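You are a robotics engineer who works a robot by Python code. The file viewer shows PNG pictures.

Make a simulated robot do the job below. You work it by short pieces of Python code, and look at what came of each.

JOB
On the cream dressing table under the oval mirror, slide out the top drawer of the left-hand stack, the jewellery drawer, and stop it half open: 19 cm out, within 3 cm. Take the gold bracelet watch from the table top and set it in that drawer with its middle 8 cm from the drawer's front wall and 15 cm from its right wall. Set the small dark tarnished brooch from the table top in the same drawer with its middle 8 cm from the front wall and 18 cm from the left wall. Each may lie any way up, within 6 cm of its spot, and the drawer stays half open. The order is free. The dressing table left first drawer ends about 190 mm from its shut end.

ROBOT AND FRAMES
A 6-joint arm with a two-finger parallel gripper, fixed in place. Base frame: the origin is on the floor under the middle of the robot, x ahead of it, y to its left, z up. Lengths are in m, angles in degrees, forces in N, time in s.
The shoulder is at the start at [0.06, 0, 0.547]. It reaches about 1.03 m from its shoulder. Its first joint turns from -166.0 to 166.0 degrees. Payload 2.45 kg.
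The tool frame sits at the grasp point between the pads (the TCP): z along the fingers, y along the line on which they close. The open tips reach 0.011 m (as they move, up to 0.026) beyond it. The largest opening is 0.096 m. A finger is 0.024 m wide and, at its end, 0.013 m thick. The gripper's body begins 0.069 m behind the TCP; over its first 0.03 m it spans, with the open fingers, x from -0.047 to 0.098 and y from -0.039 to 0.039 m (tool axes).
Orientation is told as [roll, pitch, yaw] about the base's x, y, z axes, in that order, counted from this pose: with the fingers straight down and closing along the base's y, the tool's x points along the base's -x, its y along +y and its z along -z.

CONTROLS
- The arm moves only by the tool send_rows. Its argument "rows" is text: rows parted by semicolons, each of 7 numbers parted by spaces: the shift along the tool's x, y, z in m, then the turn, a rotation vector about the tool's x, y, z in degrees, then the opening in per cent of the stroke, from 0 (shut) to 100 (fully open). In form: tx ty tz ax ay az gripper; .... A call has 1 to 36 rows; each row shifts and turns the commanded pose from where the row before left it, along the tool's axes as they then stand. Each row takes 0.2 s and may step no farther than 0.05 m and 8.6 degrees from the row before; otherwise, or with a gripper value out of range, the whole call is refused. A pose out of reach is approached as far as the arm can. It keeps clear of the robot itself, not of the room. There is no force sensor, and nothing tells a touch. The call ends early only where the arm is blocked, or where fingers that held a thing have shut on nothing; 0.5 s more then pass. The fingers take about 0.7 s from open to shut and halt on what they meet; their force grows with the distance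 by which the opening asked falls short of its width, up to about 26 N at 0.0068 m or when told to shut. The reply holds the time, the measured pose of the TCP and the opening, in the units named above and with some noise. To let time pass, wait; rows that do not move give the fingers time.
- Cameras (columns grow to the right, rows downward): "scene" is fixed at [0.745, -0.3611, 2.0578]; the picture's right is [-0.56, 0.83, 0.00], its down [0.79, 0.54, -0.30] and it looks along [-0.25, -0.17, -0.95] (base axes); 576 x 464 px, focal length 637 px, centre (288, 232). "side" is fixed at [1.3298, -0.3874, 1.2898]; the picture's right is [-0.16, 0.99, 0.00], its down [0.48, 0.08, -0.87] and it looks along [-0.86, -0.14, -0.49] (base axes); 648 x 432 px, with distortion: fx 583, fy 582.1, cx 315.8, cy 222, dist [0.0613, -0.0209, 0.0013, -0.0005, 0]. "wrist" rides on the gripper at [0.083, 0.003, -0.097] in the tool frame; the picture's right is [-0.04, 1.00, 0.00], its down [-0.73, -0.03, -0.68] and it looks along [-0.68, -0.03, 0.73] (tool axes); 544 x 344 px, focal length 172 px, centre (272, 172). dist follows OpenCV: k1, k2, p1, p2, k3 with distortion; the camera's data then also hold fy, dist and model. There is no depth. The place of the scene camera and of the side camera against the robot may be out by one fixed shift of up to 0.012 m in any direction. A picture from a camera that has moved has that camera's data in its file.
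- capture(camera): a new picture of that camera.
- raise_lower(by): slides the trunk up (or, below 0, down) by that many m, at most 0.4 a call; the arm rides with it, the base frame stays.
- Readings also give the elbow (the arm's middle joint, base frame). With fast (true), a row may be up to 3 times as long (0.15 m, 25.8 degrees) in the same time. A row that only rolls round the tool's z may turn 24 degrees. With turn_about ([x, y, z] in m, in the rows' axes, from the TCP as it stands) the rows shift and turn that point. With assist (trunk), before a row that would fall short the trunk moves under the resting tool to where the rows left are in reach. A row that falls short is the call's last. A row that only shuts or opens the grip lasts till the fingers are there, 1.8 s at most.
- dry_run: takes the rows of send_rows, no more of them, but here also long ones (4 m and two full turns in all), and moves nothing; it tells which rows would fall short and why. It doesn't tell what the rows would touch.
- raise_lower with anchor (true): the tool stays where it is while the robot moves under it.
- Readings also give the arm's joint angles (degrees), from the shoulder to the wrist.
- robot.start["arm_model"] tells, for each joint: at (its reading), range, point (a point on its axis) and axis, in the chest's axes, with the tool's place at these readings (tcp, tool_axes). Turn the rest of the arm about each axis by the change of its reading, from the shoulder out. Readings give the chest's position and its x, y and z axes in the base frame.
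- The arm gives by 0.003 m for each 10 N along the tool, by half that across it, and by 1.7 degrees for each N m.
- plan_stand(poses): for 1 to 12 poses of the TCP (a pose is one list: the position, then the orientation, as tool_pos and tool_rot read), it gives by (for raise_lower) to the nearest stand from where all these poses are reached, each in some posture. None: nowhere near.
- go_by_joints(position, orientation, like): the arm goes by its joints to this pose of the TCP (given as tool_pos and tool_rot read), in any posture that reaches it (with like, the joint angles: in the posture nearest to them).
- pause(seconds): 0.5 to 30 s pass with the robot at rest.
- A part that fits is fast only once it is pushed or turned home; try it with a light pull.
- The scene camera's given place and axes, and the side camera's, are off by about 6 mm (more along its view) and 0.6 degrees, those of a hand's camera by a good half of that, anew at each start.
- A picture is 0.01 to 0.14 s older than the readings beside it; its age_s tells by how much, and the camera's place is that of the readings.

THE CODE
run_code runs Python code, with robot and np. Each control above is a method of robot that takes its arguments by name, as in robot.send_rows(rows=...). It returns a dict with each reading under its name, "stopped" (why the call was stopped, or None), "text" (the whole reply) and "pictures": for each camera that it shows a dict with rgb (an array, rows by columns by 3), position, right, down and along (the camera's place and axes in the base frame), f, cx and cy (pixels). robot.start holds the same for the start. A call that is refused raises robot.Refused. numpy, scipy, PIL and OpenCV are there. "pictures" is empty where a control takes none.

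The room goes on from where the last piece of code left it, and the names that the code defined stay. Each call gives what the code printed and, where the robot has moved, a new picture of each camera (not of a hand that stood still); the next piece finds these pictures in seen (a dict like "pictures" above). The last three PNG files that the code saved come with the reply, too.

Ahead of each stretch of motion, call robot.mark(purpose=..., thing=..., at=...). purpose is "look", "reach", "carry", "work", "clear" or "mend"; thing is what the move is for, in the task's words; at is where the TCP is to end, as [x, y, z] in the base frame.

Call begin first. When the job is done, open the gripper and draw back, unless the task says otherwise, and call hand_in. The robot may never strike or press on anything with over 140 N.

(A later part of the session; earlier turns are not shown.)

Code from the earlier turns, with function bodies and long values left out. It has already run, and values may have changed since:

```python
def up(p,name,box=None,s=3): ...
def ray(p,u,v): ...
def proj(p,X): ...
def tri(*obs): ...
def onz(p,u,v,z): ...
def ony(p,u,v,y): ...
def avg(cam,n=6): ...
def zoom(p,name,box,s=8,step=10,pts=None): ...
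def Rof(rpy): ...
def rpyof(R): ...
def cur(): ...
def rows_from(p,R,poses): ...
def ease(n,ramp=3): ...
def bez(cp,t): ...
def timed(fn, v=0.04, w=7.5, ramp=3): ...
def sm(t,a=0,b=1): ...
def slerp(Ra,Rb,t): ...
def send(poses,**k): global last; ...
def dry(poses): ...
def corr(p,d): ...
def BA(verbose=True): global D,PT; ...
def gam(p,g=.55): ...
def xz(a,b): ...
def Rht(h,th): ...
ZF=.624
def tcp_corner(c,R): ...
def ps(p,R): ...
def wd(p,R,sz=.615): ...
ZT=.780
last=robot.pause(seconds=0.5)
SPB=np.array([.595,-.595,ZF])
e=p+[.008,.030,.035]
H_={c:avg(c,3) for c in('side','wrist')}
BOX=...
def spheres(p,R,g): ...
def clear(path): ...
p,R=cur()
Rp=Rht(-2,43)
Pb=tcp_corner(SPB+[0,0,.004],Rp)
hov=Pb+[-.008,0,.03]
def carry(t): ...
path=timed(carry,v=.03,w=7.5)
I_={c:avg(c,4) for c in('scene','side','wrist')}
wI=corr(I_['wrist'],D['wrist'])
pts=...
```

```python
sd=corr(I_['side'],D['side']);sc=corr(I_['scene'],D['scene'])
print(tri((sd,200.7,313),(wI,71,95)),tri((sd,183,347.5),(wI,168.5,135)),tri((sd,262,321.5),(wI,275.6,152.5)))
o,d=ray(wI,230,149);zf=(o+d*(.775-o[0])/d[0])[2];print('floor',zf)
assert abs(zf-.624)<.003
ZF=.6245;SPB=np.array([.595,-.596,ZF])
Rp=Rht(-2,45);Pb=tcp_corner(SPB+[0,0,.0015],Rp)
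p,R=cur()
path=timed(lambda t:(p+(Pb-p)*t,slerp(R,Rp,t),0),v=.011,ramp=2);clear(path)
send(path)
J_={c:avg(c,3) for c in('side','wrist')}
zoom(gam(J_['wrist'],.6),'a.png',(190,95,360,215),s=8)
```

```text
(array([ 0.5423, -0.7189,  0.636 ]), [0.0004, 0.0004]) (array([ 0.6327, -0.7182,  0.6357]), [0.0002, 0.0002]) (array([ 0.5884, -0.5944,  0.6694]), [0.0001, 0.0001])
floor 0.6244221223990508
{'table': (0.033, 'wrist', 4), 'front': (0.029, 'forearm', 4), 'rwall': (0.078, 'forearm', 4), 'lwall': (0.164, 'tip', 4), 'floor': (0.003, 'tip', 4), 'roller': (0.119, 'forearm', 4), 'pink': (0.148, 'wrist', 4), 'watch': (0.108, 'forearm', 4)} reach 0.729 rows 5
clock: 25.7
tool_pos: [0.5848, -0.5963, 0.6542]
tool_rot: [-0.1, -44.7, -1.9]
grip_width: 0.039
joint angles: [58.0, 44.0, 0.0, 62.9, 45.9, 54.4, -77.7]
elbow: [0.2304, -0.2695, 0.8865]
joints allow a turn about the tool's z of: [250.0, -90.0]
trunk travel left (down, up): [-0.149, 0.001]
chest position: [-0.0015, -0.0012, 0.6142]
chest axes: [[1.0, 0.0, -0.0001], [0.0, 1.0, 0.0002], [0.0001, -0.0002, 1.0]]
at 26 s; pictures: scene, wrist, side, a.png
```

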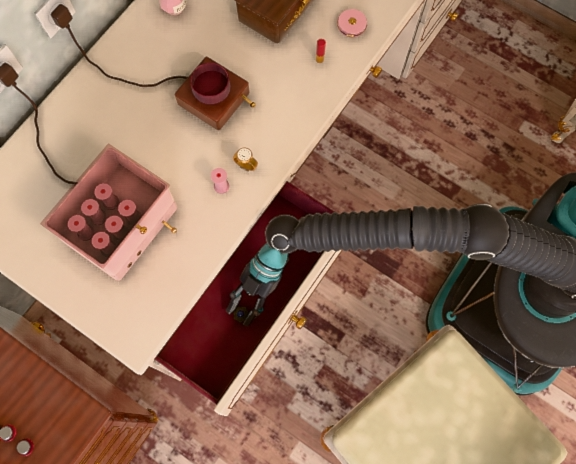

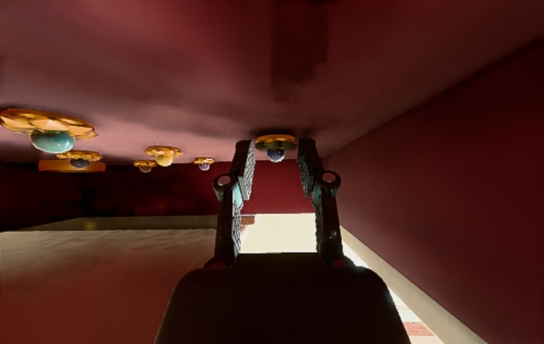

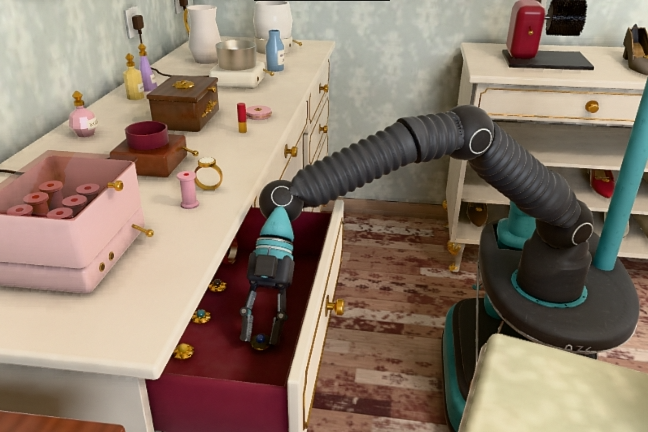

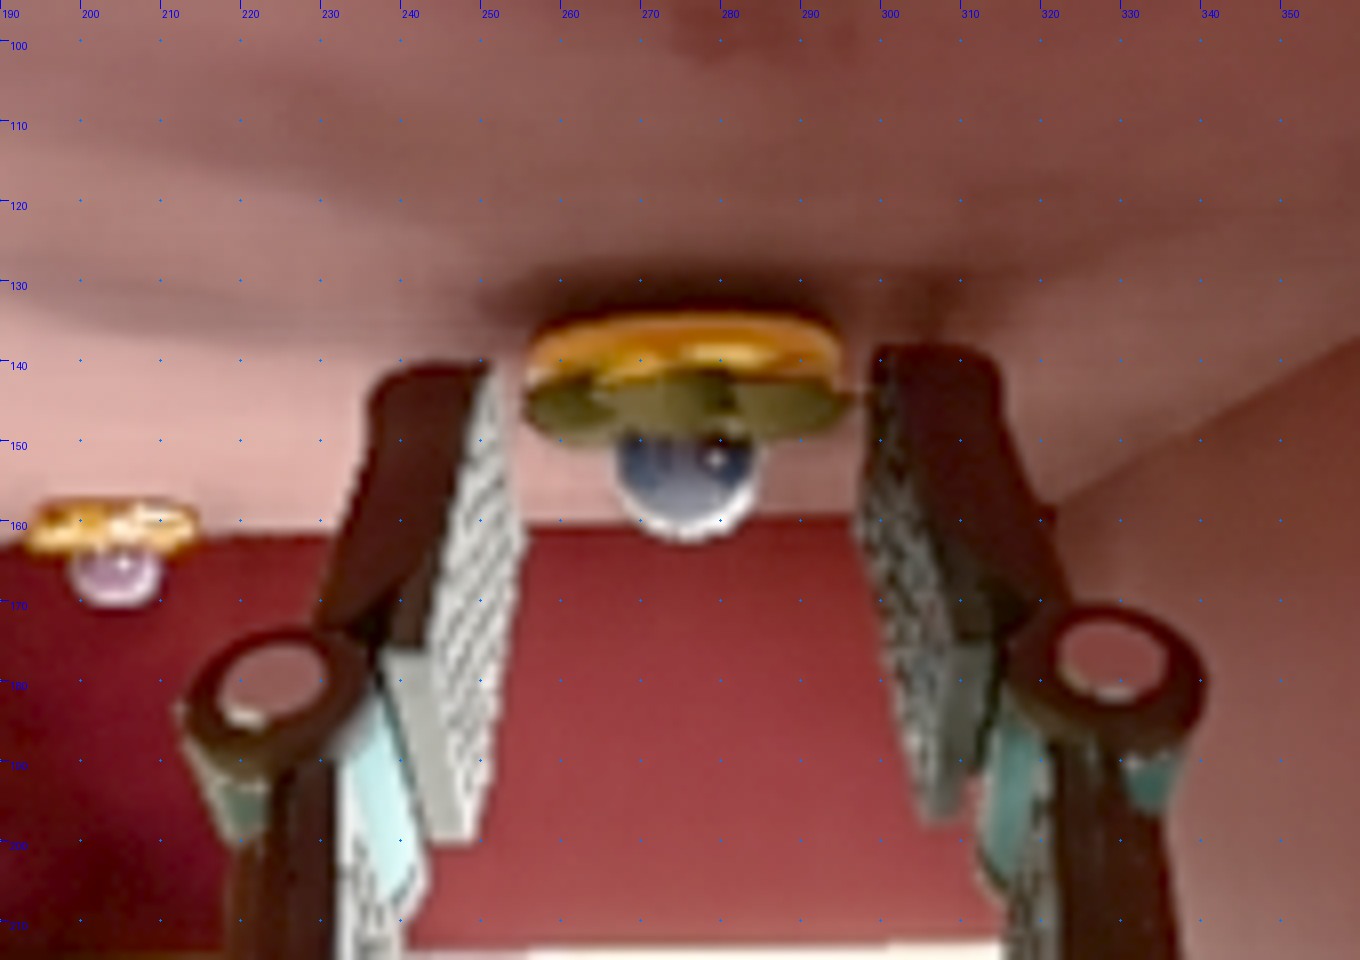

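```python
WA=np.r_[PT['watchface'][:2],PT['watchface'][2]-.004]
Rw=Rht(-85,37);Gw=WA-Rw[:,2]*.011;prew=Gw-Rw[:,2]*.05+[0,.004,0]
p,R=cur();q=p-[0,0,.0018]
def out(t):
    k=np.clip((t-.30)/.70,0,1);k=1-(1-k)*(1.25-.25*(1-k)**4)
    ky=np.clip((t-.36)/.64,0,1)**1.8
    z=q[2]+(prew[2]-q[2])*(1-(1-min(1,t/.62))**2)
    return (np.array([q[0]+(prew[0]-q[0])*(t+.5*t*(1-t)*(2*t-.3)),q[1]+(prew[1]-q[1])*ky,z]),Rht(-2-83*k,44.8-7.8*t),54)
path=timed(out,v=.038,w=7.5);clear(path);dry(path)
for x in path: print(x[0].round(3),rpyof(x[1]).round(0))
```

```text
{'table': (0.021, 'knuckle', 3), 'front': (0.027, 'knuckle', 2), 'rwall': (0.083, 'forearm', 0), 'lwall': (0.166, 'tip', 0), 'floor': (0.011, 'tip', 0), 'roller': (0.041, 'tip', 19), 'pink': (0.123, 'tip', 19), 'watch': (0.023, 'tip', 19)} reach 0.781 rows 20
every row is in reach
[ 0.582 -0.596  0.661] [  0. -45.  -2.]
[ 0.576 -0.596  0.681] [ -0. -45.  -2.]
[ 0.565 -0.596  0.712] [  0. -44.  -2.]
[ 0.551 -0.596  0.746] [ -0. -44.  -2.]
[ 0.534 -0.596  0.779] [ -0. -43.  -2.]
[ 0.515 -0.596  0.81 ] [ -0. -43.  -2.]
[ 0.492 -0.596  0.839] [  0. -42.  -3.]
[ 0.465 -0.598  0.864] [ -0. -42.  -7.]
[ 0.441 -0.604  0.879] [  0. -41. -15.]
[ 0.422 -0.611  0.886] [  0. -40. -22.]
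[ 0.406 -0.619  0.888] [  0. -40. -29.]
[ 0.392 -0.628  0.888] [  0. -40. -36.]
[ 0.379 -0.638  0.888] [  0. -39. -44.]
[ 0.368 -0.649  0.888] [ -0. -39. -51.]
[ 0.359 -0.661  0.888] [  0. -38. -58.]
[ 0.351 -0.673  0.888] [ -0. -38. -65.]
[ 0.345 -0.687  0.888] [ -0. -38. -73.]
[ 0.341 -0.701  0.888] [ -0. -37. -79.]
[ 0.339 -0.71   0.888] [  0. -37. -83.]
[ 0.339 -0.713  0.888] [  0. -37. -85.]
at 26 s; pictures: scene, wrist, side
```

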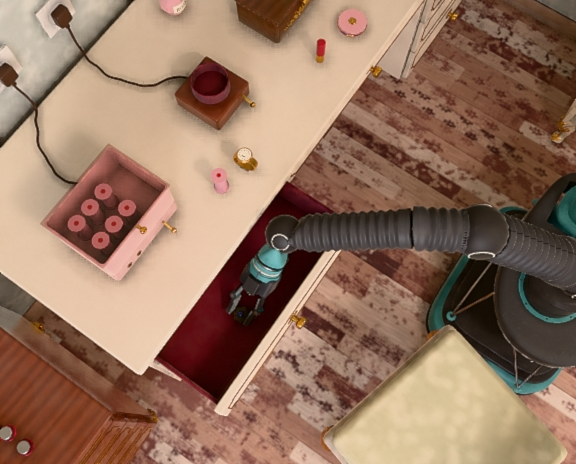

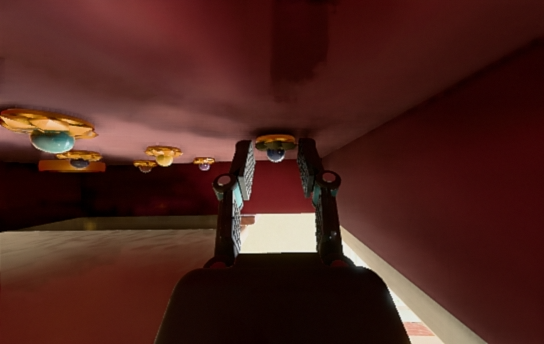

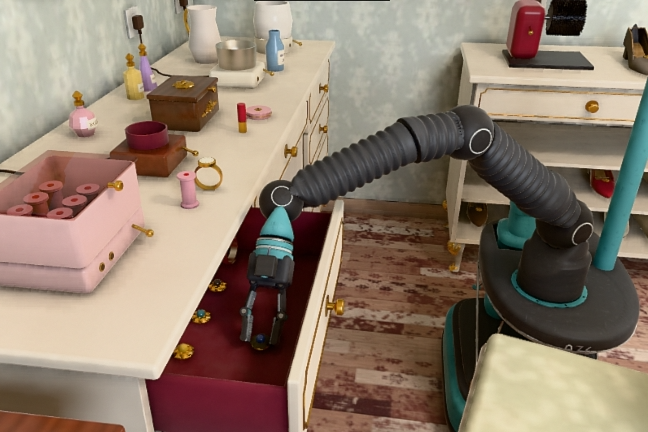

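```python
robot.mark(purpose='clear',thing='small dark tarnished brooch',at=[float(x) for x in q])
send([(q,R,0),(q,R,54)])
assert last['grip_width']>.048
robot.mark(purpose='reach',thing='gold bracelet watch',at=[float(x) for x in Gw])
send(path)
K_={c:avg(c,4) for c in('scene','side','wrist')};TK=cur()
wK=corr(K_['wrist'],D['wrist'])
def ring(c,h):
    u=np.array([np.cos(np.radians(h)),np.sin(np.radians(h)),0]);v=np.array([-u[1],u[0],0])
    return [c+[0,0,-.031]+s*.008*v+.026*np.cos(a)*u+[0,0,.027*np.sin(a)] for a in np.linspace(0,6.28,24) for s in(-1,1)]+[c+[.016*np.cos(a),.016*np.sin(a),.004] for a in np.linspace(0,6.28,20)]
zoom(wK,'a.png',(200,60,360,200),s=8,pts=ring(WA,-85))
zoom(K_['side'],'b.png',(160,90,300,220),s=8)
```

```text
clock: 26.5
tool_pos: [0.5841, -0.5975, 0.6517]
tool_rot: [-0.2, -44.6, -1.8]
grip_width: 0.0517
joint angles: [58.0, 44.2, 0.0, 63.1, 46.0, 54.2, -78.0]
elbow: [0.2305, -0.2706, 0.8828]
joints allow a turn about the tool's z of: [250.0, -90.0]
trunk travel left (down, up): [-0.149, 0.001]
chest position: [-0.0015, -0.0012, 0.6142]
chest axes: [[1.0, 0.0, -0.0001], [0.0, 1.0, 0.0002], [0.0001, -0.0002, 1.0]]
clock: 31.1
tool_pos: [0.339, -0.7142, 0.8867]
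tool_rot: [0.4, -37.0, -85.3]
grip_width: 0.0517
joint angles: [65.3, 36.1, 0.0, 39.1, -12.3, 69.9, 20.5]
elbow: [0.1734, -0.2516, 0.9276]
joints allow a turn about the tool's z of: [150.0, -190.0]
trunk travel left (down, up): [-0.149, 0.001]
chest position: [-0.0015, -0.0012, 0.6142]
chest axes: [[1.0, 0.0, 0.0], [0.0, 1.0, 0.0002], [0.0, -0.0002, 1.0]]
at 31 s; pictures: scene, wrist, side, a.png, b.png
```

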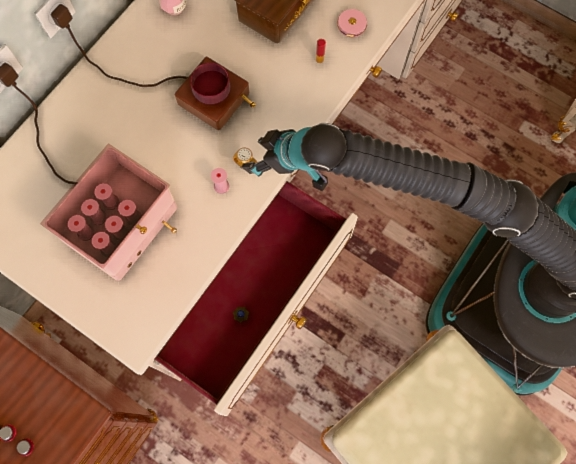

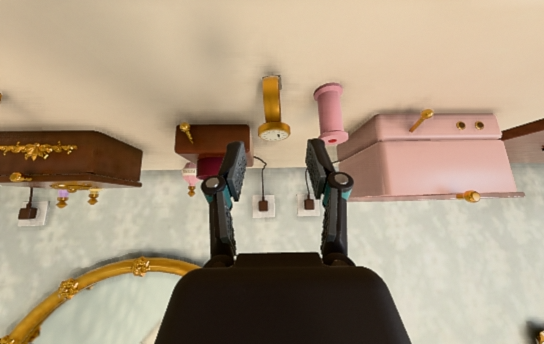

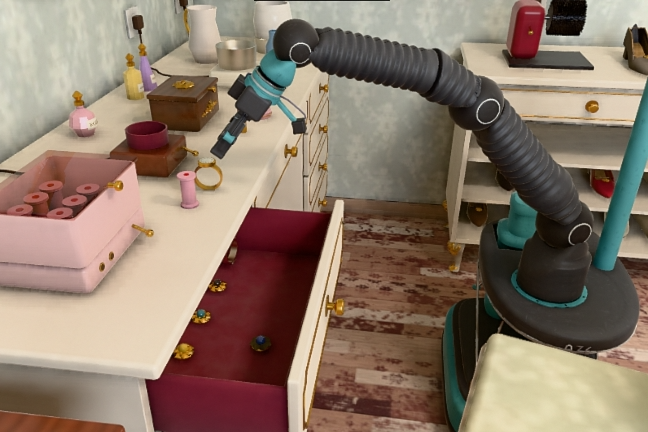

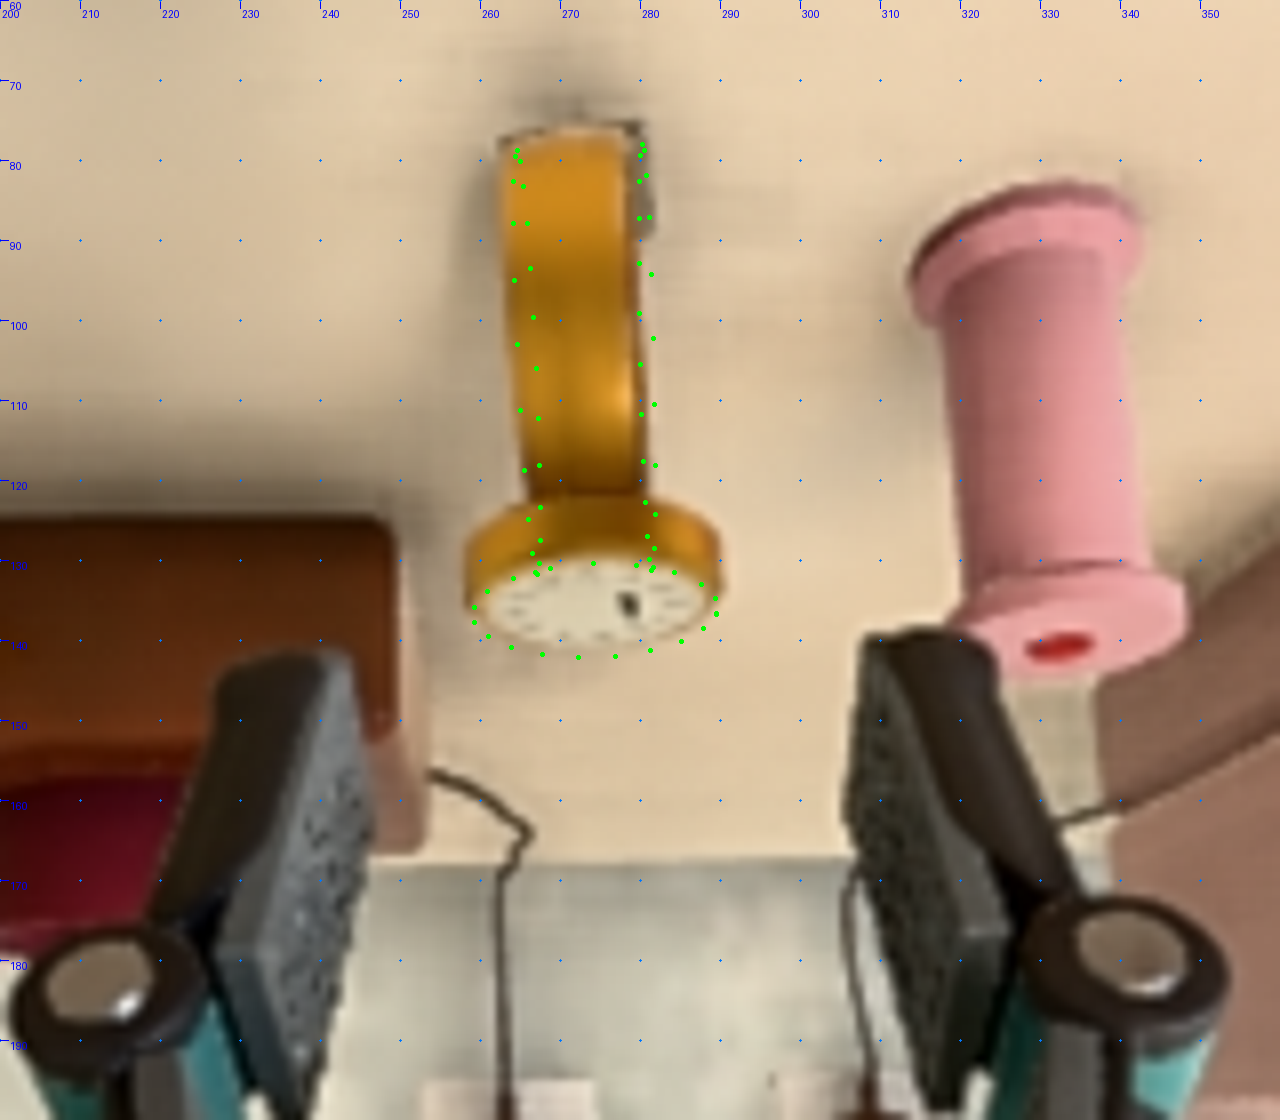

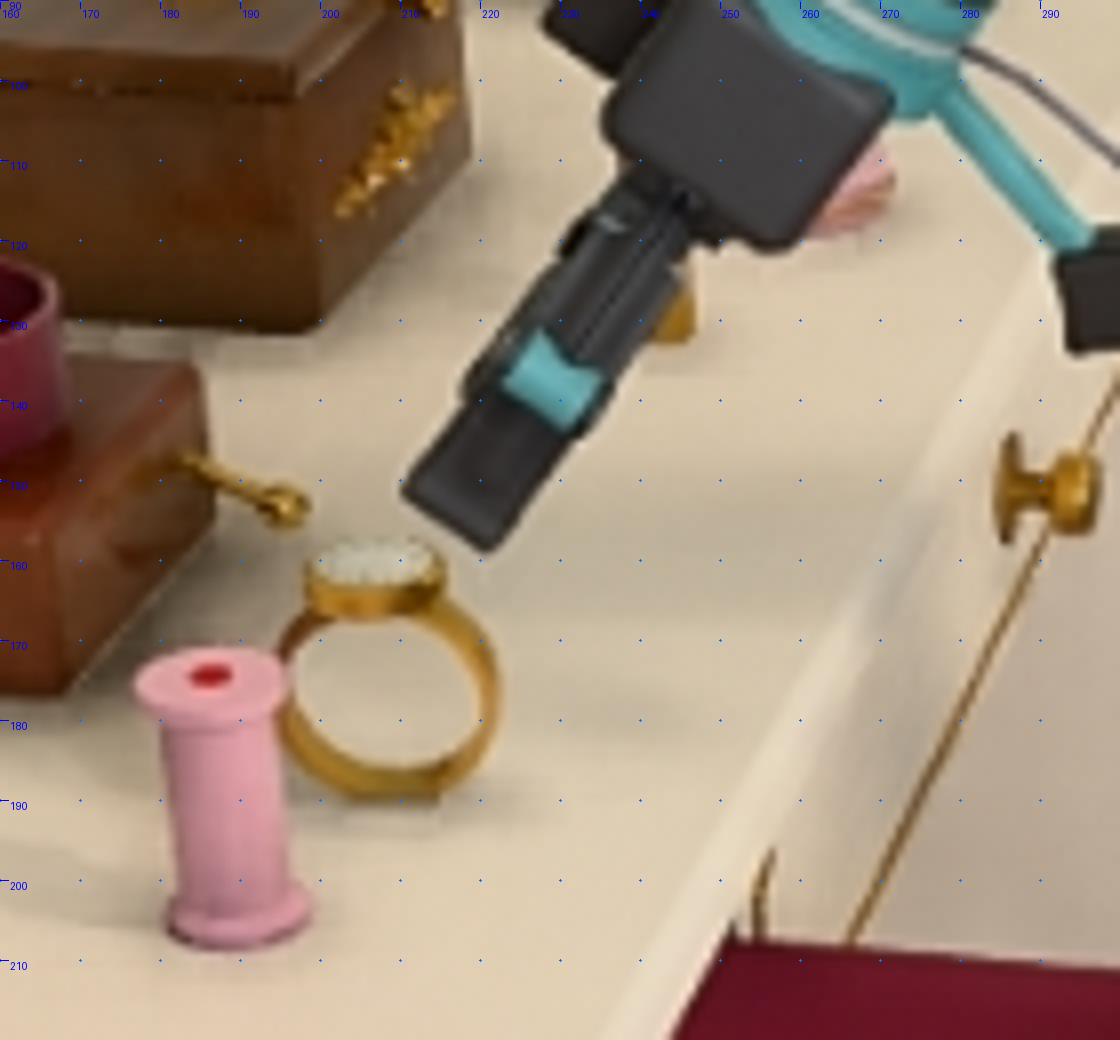

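```python
WA2=WA+[-.0005,0,0];Gw=WA2-Rw[:,2]*.011
p,R=cur()
path=timed(lambda t:(p+(Gw-p)*t,slerp(R,Rw,t),50),v=.015,ramp=2.5);clear(path)
robot.mark(purpose='reach',thing='gold bracelet watch',at=[float(x) for x in Gw])
send(path+[(Gw,Rw,40),(Gw,Rw,24)])
L_={c:avg(c,3) for c in('side','wrist')};TL=cur()
zoom(L_['wrist'],'a.png',(200,70,360,210),s=8)
zoom(L_['side'],'b.png',(160,110,280,220),s=8)
```

```text
{'table': (0.041, 'tip', 5), 'front': (0.136, 'cam', 5), 'rwall': (0.097, 'tip', 5), 'lwall': (0.409, 'tip', 5), 'floor': (0.197, 'tip', 5), 'roller': (0.014, 'tip', 5), 'pink': (0.112, 'knuckle', 5), 'watch': (0.007, 'tip', 5)} reach 0.786 rows 6
clock: 33.5
tool_pos: [0.3399, -0.7457, 0.8489]
tool_rot: [-0.2, -37.1, -85.0]
grip_width: 0.0337
joint angles: [66.3, 41.3, 0.0, 35.7, -12.3, 68.0, 19.8]
elbow: [0.1873, -0.2794, 0.9021]
joints allow a turn about the tool's z of: [150.0, -190.0]
trunk travel left (down, up): [-0.149, 0.001]
chest position: [-0.0015, -0.0011, 0.6142]
chest axes: [[1.0, 0.0, 0.0], [0.0, 1.0, 0.0002], [0.0, -0.0002, 1.0]]
at 34 s; pictures: scene, wrist, side, a.png, b.png
```

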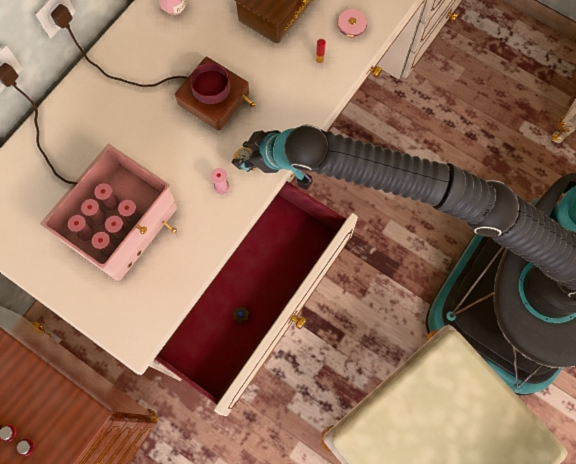

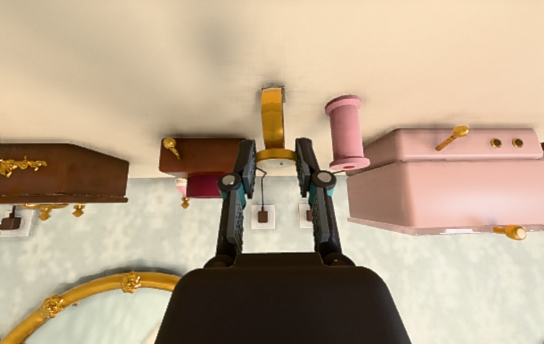

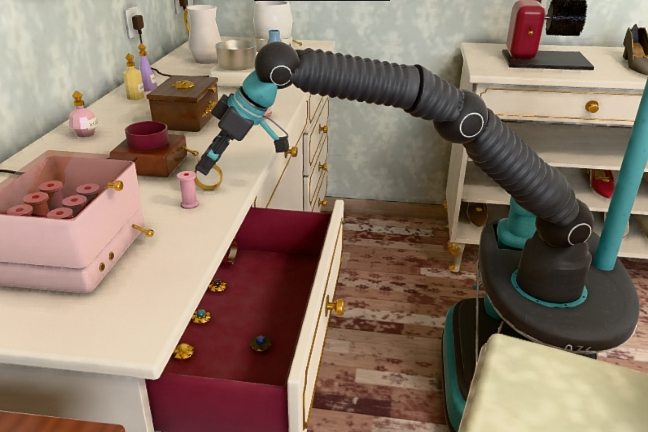

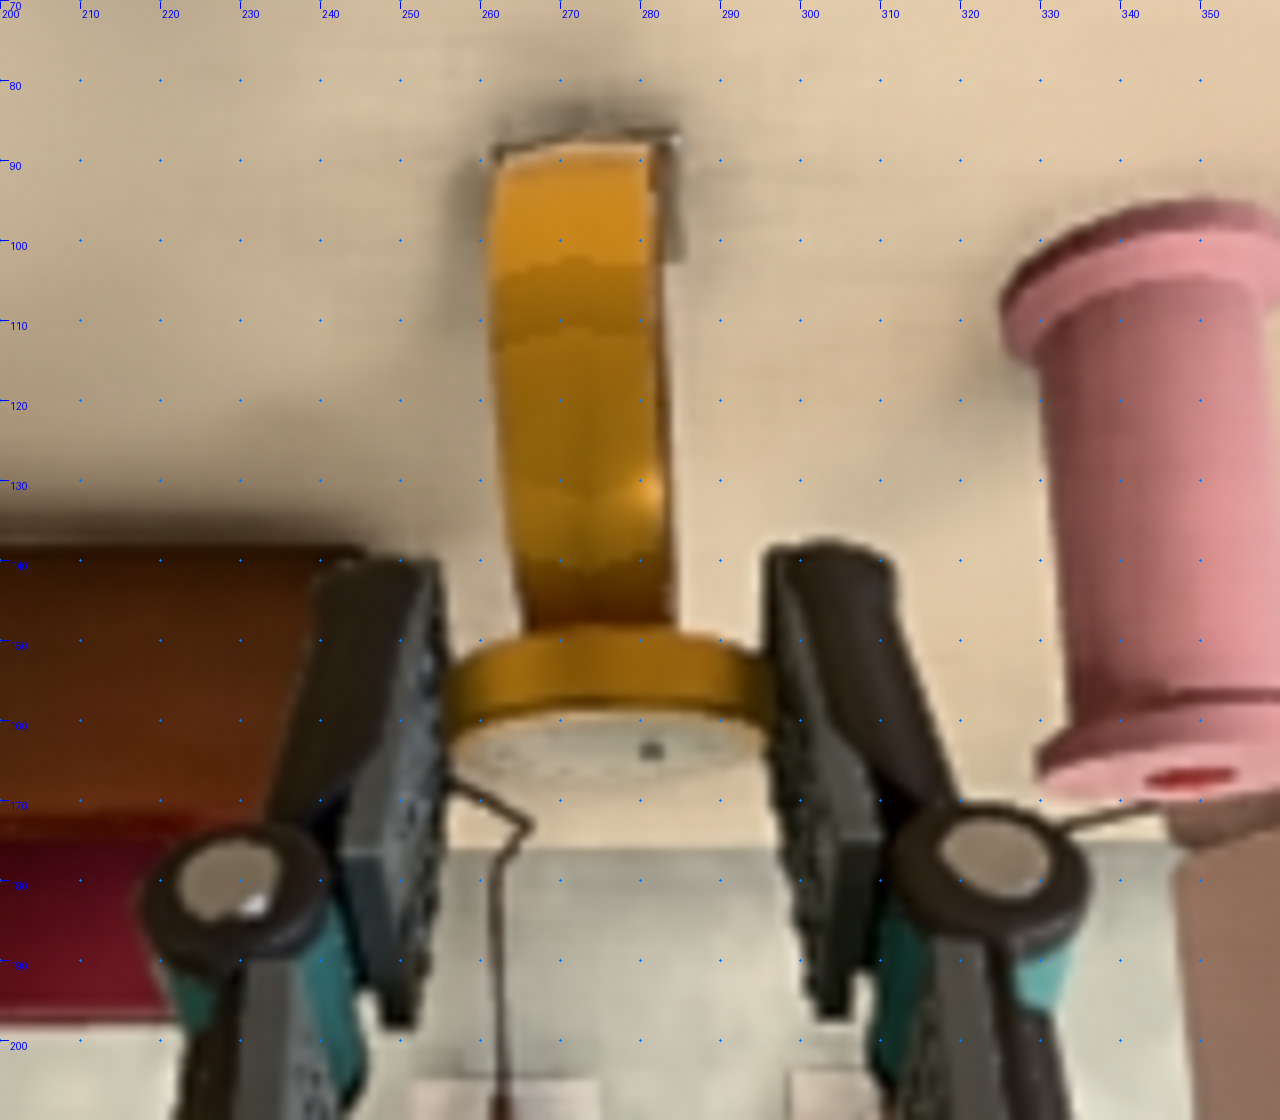

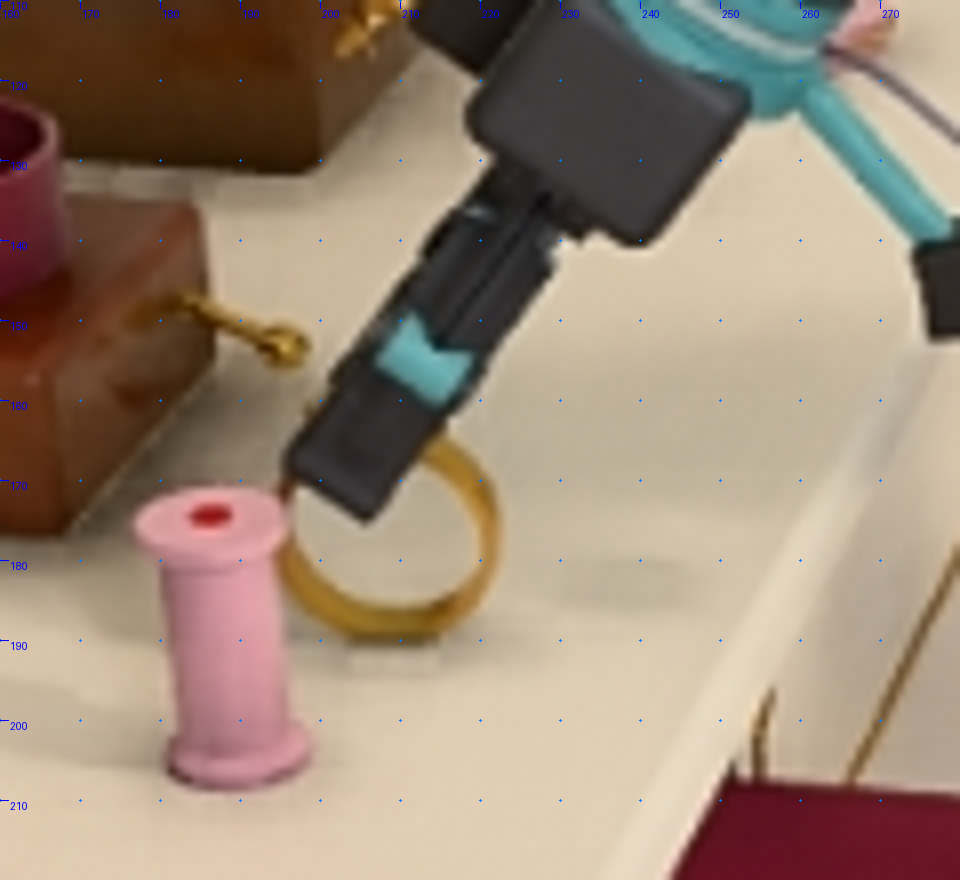

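```python
p,R=cur()
al=np.array([-.68,-.03,.73]);dn=np.array([-.73,-.03,-.68]);rt=np.array([-.04,1,0]);c0=np.array([.083,.003,-.097])
HOUS=[c0+al*a+dn*b+rt*c for a in(0,-.026) for b in(-.012,.012) for c in(-.012,.012)]
zoom(corr(L_['side'],D['side']),'a.png',(240,100,320,170),s=10,pts=[p+R@h for h in HOUS])
foot=R.T@(np.r_[WA2[:2],ZT]-p)
Rq=Rht(-2,36);SPW=np.array([.478,-.596,ZF]);Pw=SPW-Rq@foot
print(Pw,np.array([Pw+Rq@h for h in HOUS]).round(3))
BOX.pop('watch',None)
hovw=Pw+[.003,0,.028]
def carryw(t):
    k=np.clip((t-.06)/.62,0,1);k=k*(1.25-.25*k**4)
    ky=1-(1-np.clip((t-.02)/.62,0,1))**1.8;ky*=min(1,t/.08)
    kx=sm(t,.08,.85)
    z=p[2]+.028*(1-np.exp(-t/.06));z+=(hovw[2]-p[2]-.028)*np.clip((t-.42)/.58,0,1)**2
    return (np.array([p[0]+(hovw[0]-p[0])*kx,p[1]+(hovw[1]-p[1])*ky,z]),Rht(-85+83*k,37-k),24)
path=timed(carryw,v=.028,w=7.5);clear(path);dry(path)
for x in path: print(x[0].round(3),rpyof(x[1]).round(0),(x[0]+x[1]@foot).round(3))
```

```text
[ 0.47090464 -0.59658725  0.69354643] [[ 0.344 -0.601  0.711]
 [ 0.345 -0.577  0.712]
 [ 0.348 -0.602  0.735]
 [ 0.35  -0.578  0.735]
 [ 0.318 -0.599  0.716]
 [ 0.32  -0.575  0.717]
 [ 0.323 -0.6    0.74 ]
 [ 0.325 -0.576  0.74 ]]
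{'table': (0.032, 'knuckle', 18), 'front': (0.038, 'knuckle', 19), 'rwall': (0.02, 'cam', 19), 'lwall': (0.277, 'tip', 19), 'floor': (0.071, 'tip', 19), 'roller': (0.024, 'tip', 0), 'pink': (0.122, 'knuckle', 0)} reach 0.788 rows 20
every row is in reach
[ 0.34  -0.746  0.855] [  0. -37. -85.] [ 0.341 -0.754  0.786]
[ 0.34  -0.736  0.866] [  0. -37. -85.] [ 0.341 -0.744  0.797]
[ 0.34  -0.715  0.871] [  0. -37. -79.] [ 0.342 -0.723  0.802]
[ 0.342 -0.699  0.874] [ -0. -37. -72.] [ 0.345 -0.706  0.805]
[ 0.346 -0.683  0.876] [ -0. -37. -65.] [ 0.35  -0.69   0.807]
[ 0.352 -0.669  0.876] [  0. -37. -57.] [ 0.357 -0.675  0.807]
[ 0.36  -0.656  0.877] [ -0. -37. -50.] [ 0.366 -0.661  0.808]
[ 0.369 -0.644  0.877] [ -0. -36. -43.] [ 0.376 -0.648  0.808]
[ 0.38  -0.632  0.877] [  0. -36. -35.] [ 0.387 -0.636  0.808]
[ 0.392 -0.622  0.877] [  0. -36. -28.] [ 0.399 -0.625  0.808]
[ 0.405 -0.613  0.876] [  0. -36. -21.] [ 0.412 -0.615  0.807]
[ 0.419 -0.605  0.873] [  0. -36. -14.] [ 0.427 -0.606  0.804]
[ 0.437 -0.599  0.864] [  0. -36.  -6.] [ 0.444 -0.598  0.795]
[ 0.457 -0.597  0.846] [ -0. -36.  -2.] [ 0.464 -0.596  0.777]
[ 0.469 -0.597  0.822] [ -0. -36.  -2.] [ 0.476 -0.596  0.753]
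[ 0.474 -0.597  0.795] [ -0. -36.  -2.] [ 0.481 -0.596  0.726]
[ 0.474 -0.597  0.768] [ -0. -36.  -2.] [ 0.481 -0.596  0.699]
[ 0.474 -0.597  0.743] [ -0. -36.  -2.] [ 0.481 -0.596  0.674]
[ 0.474 -0.597  0.728] [ -0. -36.  -2.] [ 0.481 -0.596  0.659]
[ 0.474 -0.597  0.722] [ -0. -36.  -2.] [ 0.481 -0.596  0.652]
at 34 s; pictures: scene, wrist, side, a.png
```

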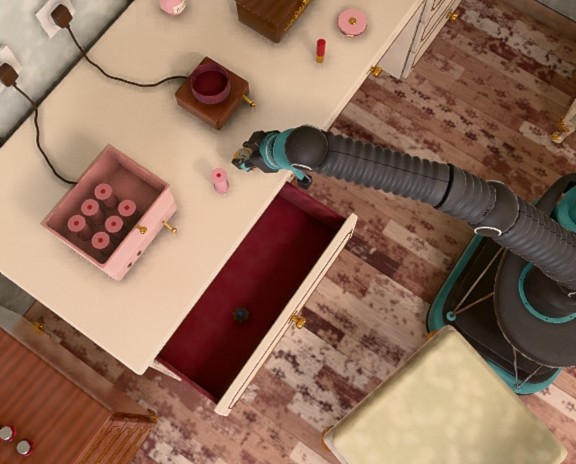

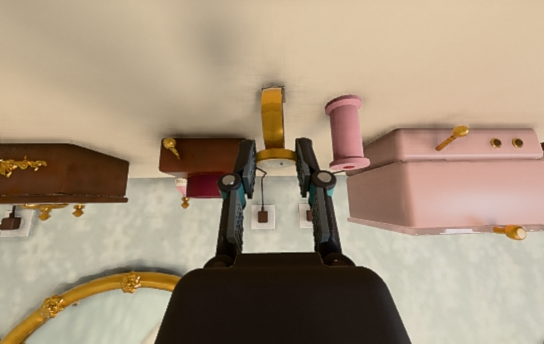

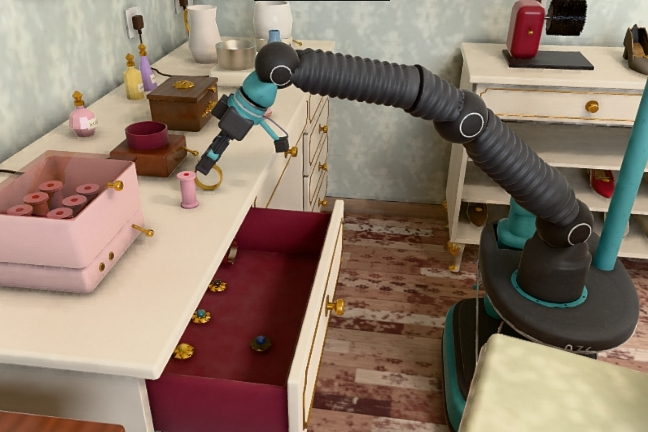

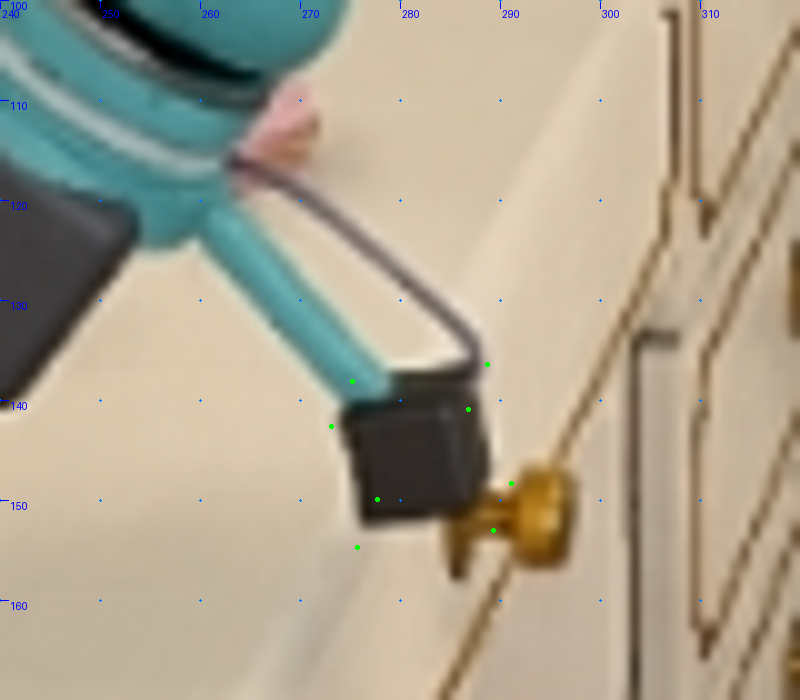

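```python
robot.mark(purpose='carry',thing='gold bracelet watch',at=[float(x) for x in Pw])
send(path)
M_={c:avg(c,3) for c in('scene','side','wrist')};TM=cur()
zoom(gam(M_['wrist'],.7),'a.png',(200,50,360,210),s=7)
zoom(gam(M_['scene'],.7),'b.png',(230,160,370,300),s=7)
```

```text
clock: 37.9
tool_pos: [0.4741, -0.5964, 0.7215]
tool_rot: [0.6, -36.1, -2.2]
grip_width: 0.0337
joint angles: [64.4, 35.2, 0.0, 65.3, 35.2, 65.8, -73.2]
elbow: [0.1791, -0.2472, 0.9314]
joints allow a turn about the tool's z of: [240.0, -100.0]
trunk travel left (down, up): [-0.149, 0.001]
chest position: [-0.0015, -0.0012, 0.6142]
chest axes: [[1.0, 0.0, -0.0001], [0.0, 1.0, 0.0002], [0.0001, -0.0002, 1.0]]
at 38 s; pictures: scene, wrist, side, a.png, b.png
```

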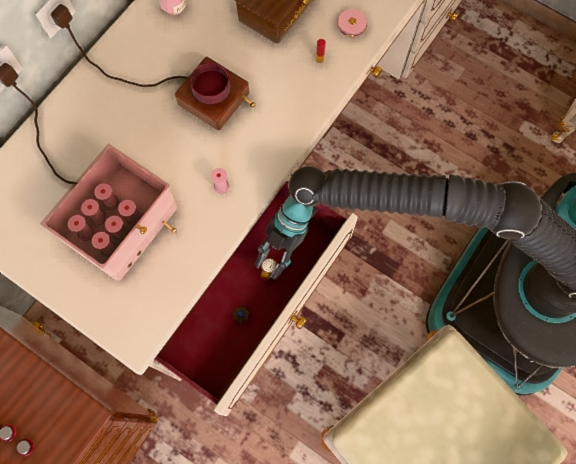

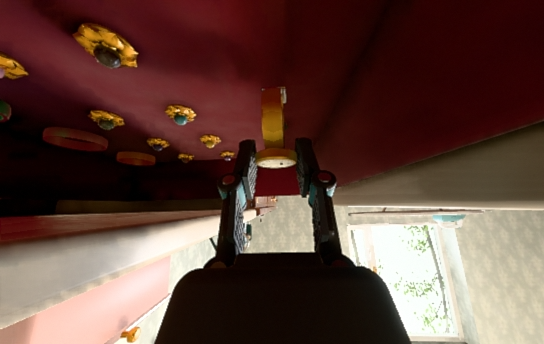

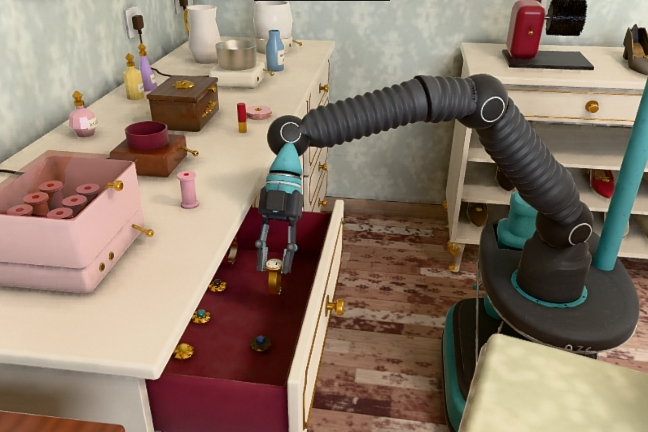

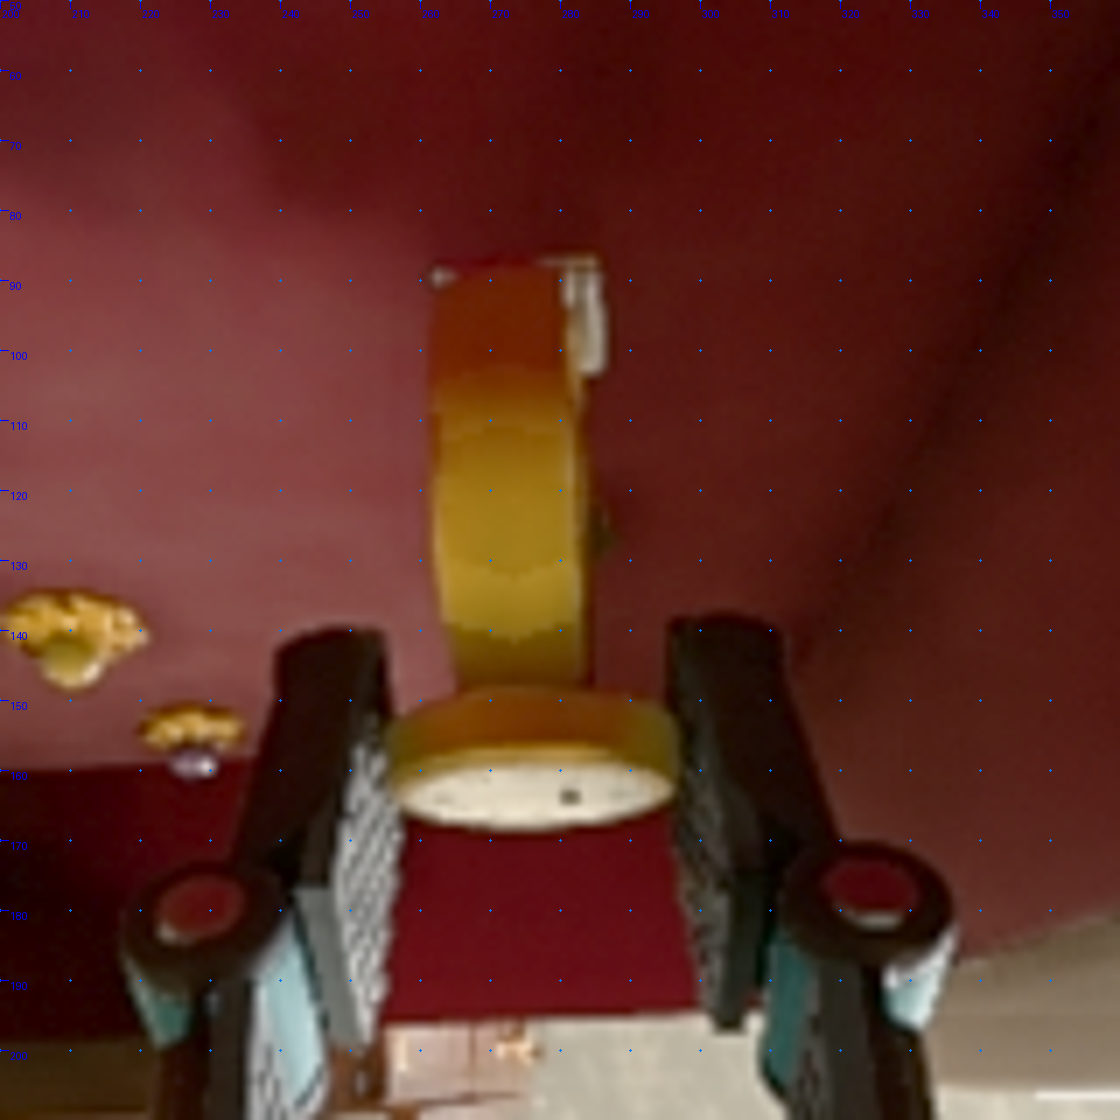

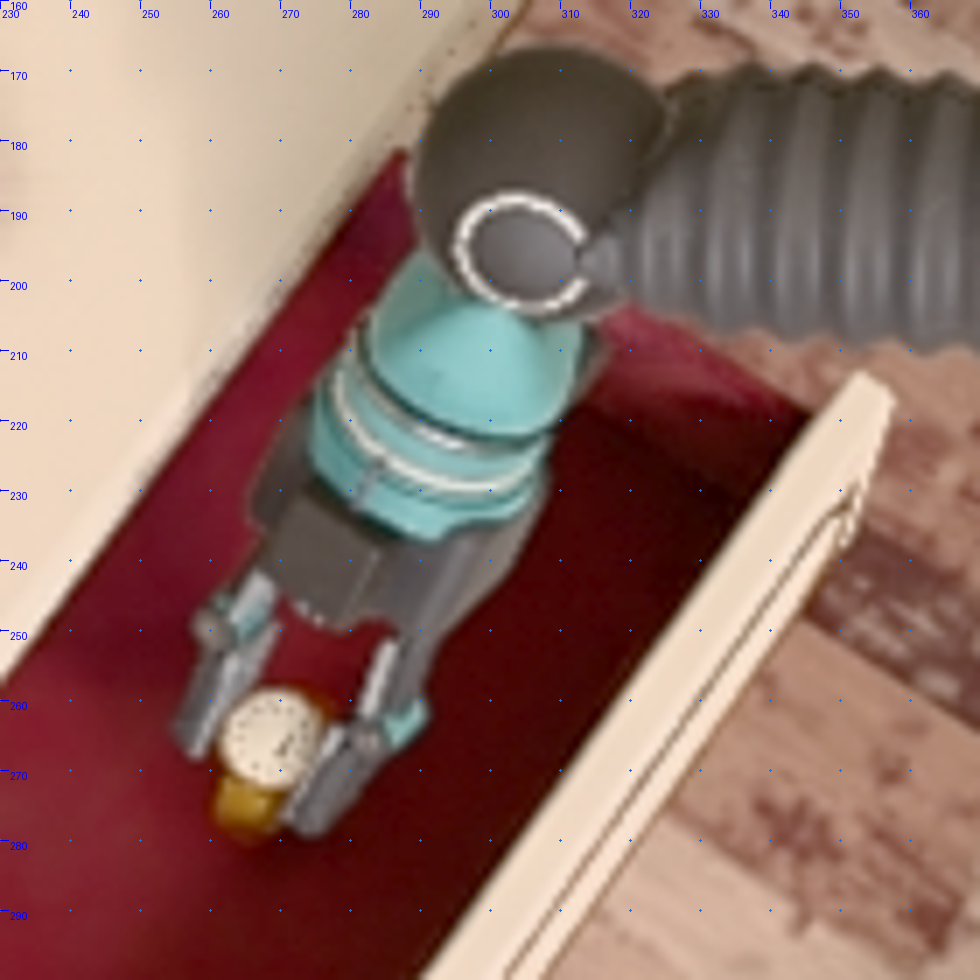

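```python
Rq=Rht(-2,36.6);Pw=SPW-Rq@foot-[0,0,.0012]
p,R=cur()
path=timed(lambda t:(p+(Pw-p)*t,slerp(R,Rq,t),24),v=.009,ramp=2.5)
send(path)
N_=avg('wrist',3);zoom(gam(N_,.7),'a.png',(200,50,360,210),s=6)
p,R=cur()
robot.mark(purpose='clear',thing='gold bracelet watch',at=[float(x) for x in p])
send([(p,R,38),(p,R,52)])
O_=avg('wrist',3);zoom(gam(O_,.7),'b.png',(200,50,360,210),s=6)
```

```text
clock: 39.3
tool_pos: [0.4679, -0.597, 0.6931]
tool_rot: [0.1, -36.4, -2.0]
grip_width: 0.0337
joint angles: [64.8, 35.3, 0.0, 69.6, 36.7, 62.1, -76.7]
elbow: [0.1761, -0.2445, 0.9322]
joints allow a turn about the tool's z of: [250.0, -90.0]
trunk travel left (down, up): [-0.149, 0.001]
chest position: [-0.0015, -0.0011, 0.6142]
chest axes: [[1.0, 0.0, 0.0], [0.0, 1.0, 0.0002], [0.0, -0.0002, 1.0]]
clock: 40.7
tool_pos: [0.4681, -0.5973, 0.6926]
tool_rot: [-0.3, -36.7, -1.8]
grip_width: 0.0503
joint angles: [64.8, 35.1, 0.0, 70.0, 37.0, 61.6, -77.3]
elbow: [0.1771, -0.2456, 0.9334]
joints allow a turn about the tool's z of: [250.0, -90.0]
trunk travel left (down, up): [-0.149, 0.001]
chest position: [-0.0015, -0.0012, 0.6142]
chest axes: [[1.0, 0.0, 0.0], [0.0, 1.0, 0.0002], [0.0, -0.0002, 1.0]]
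at 41 s; pictures: scene, wrist, side, a.png, b.png
```

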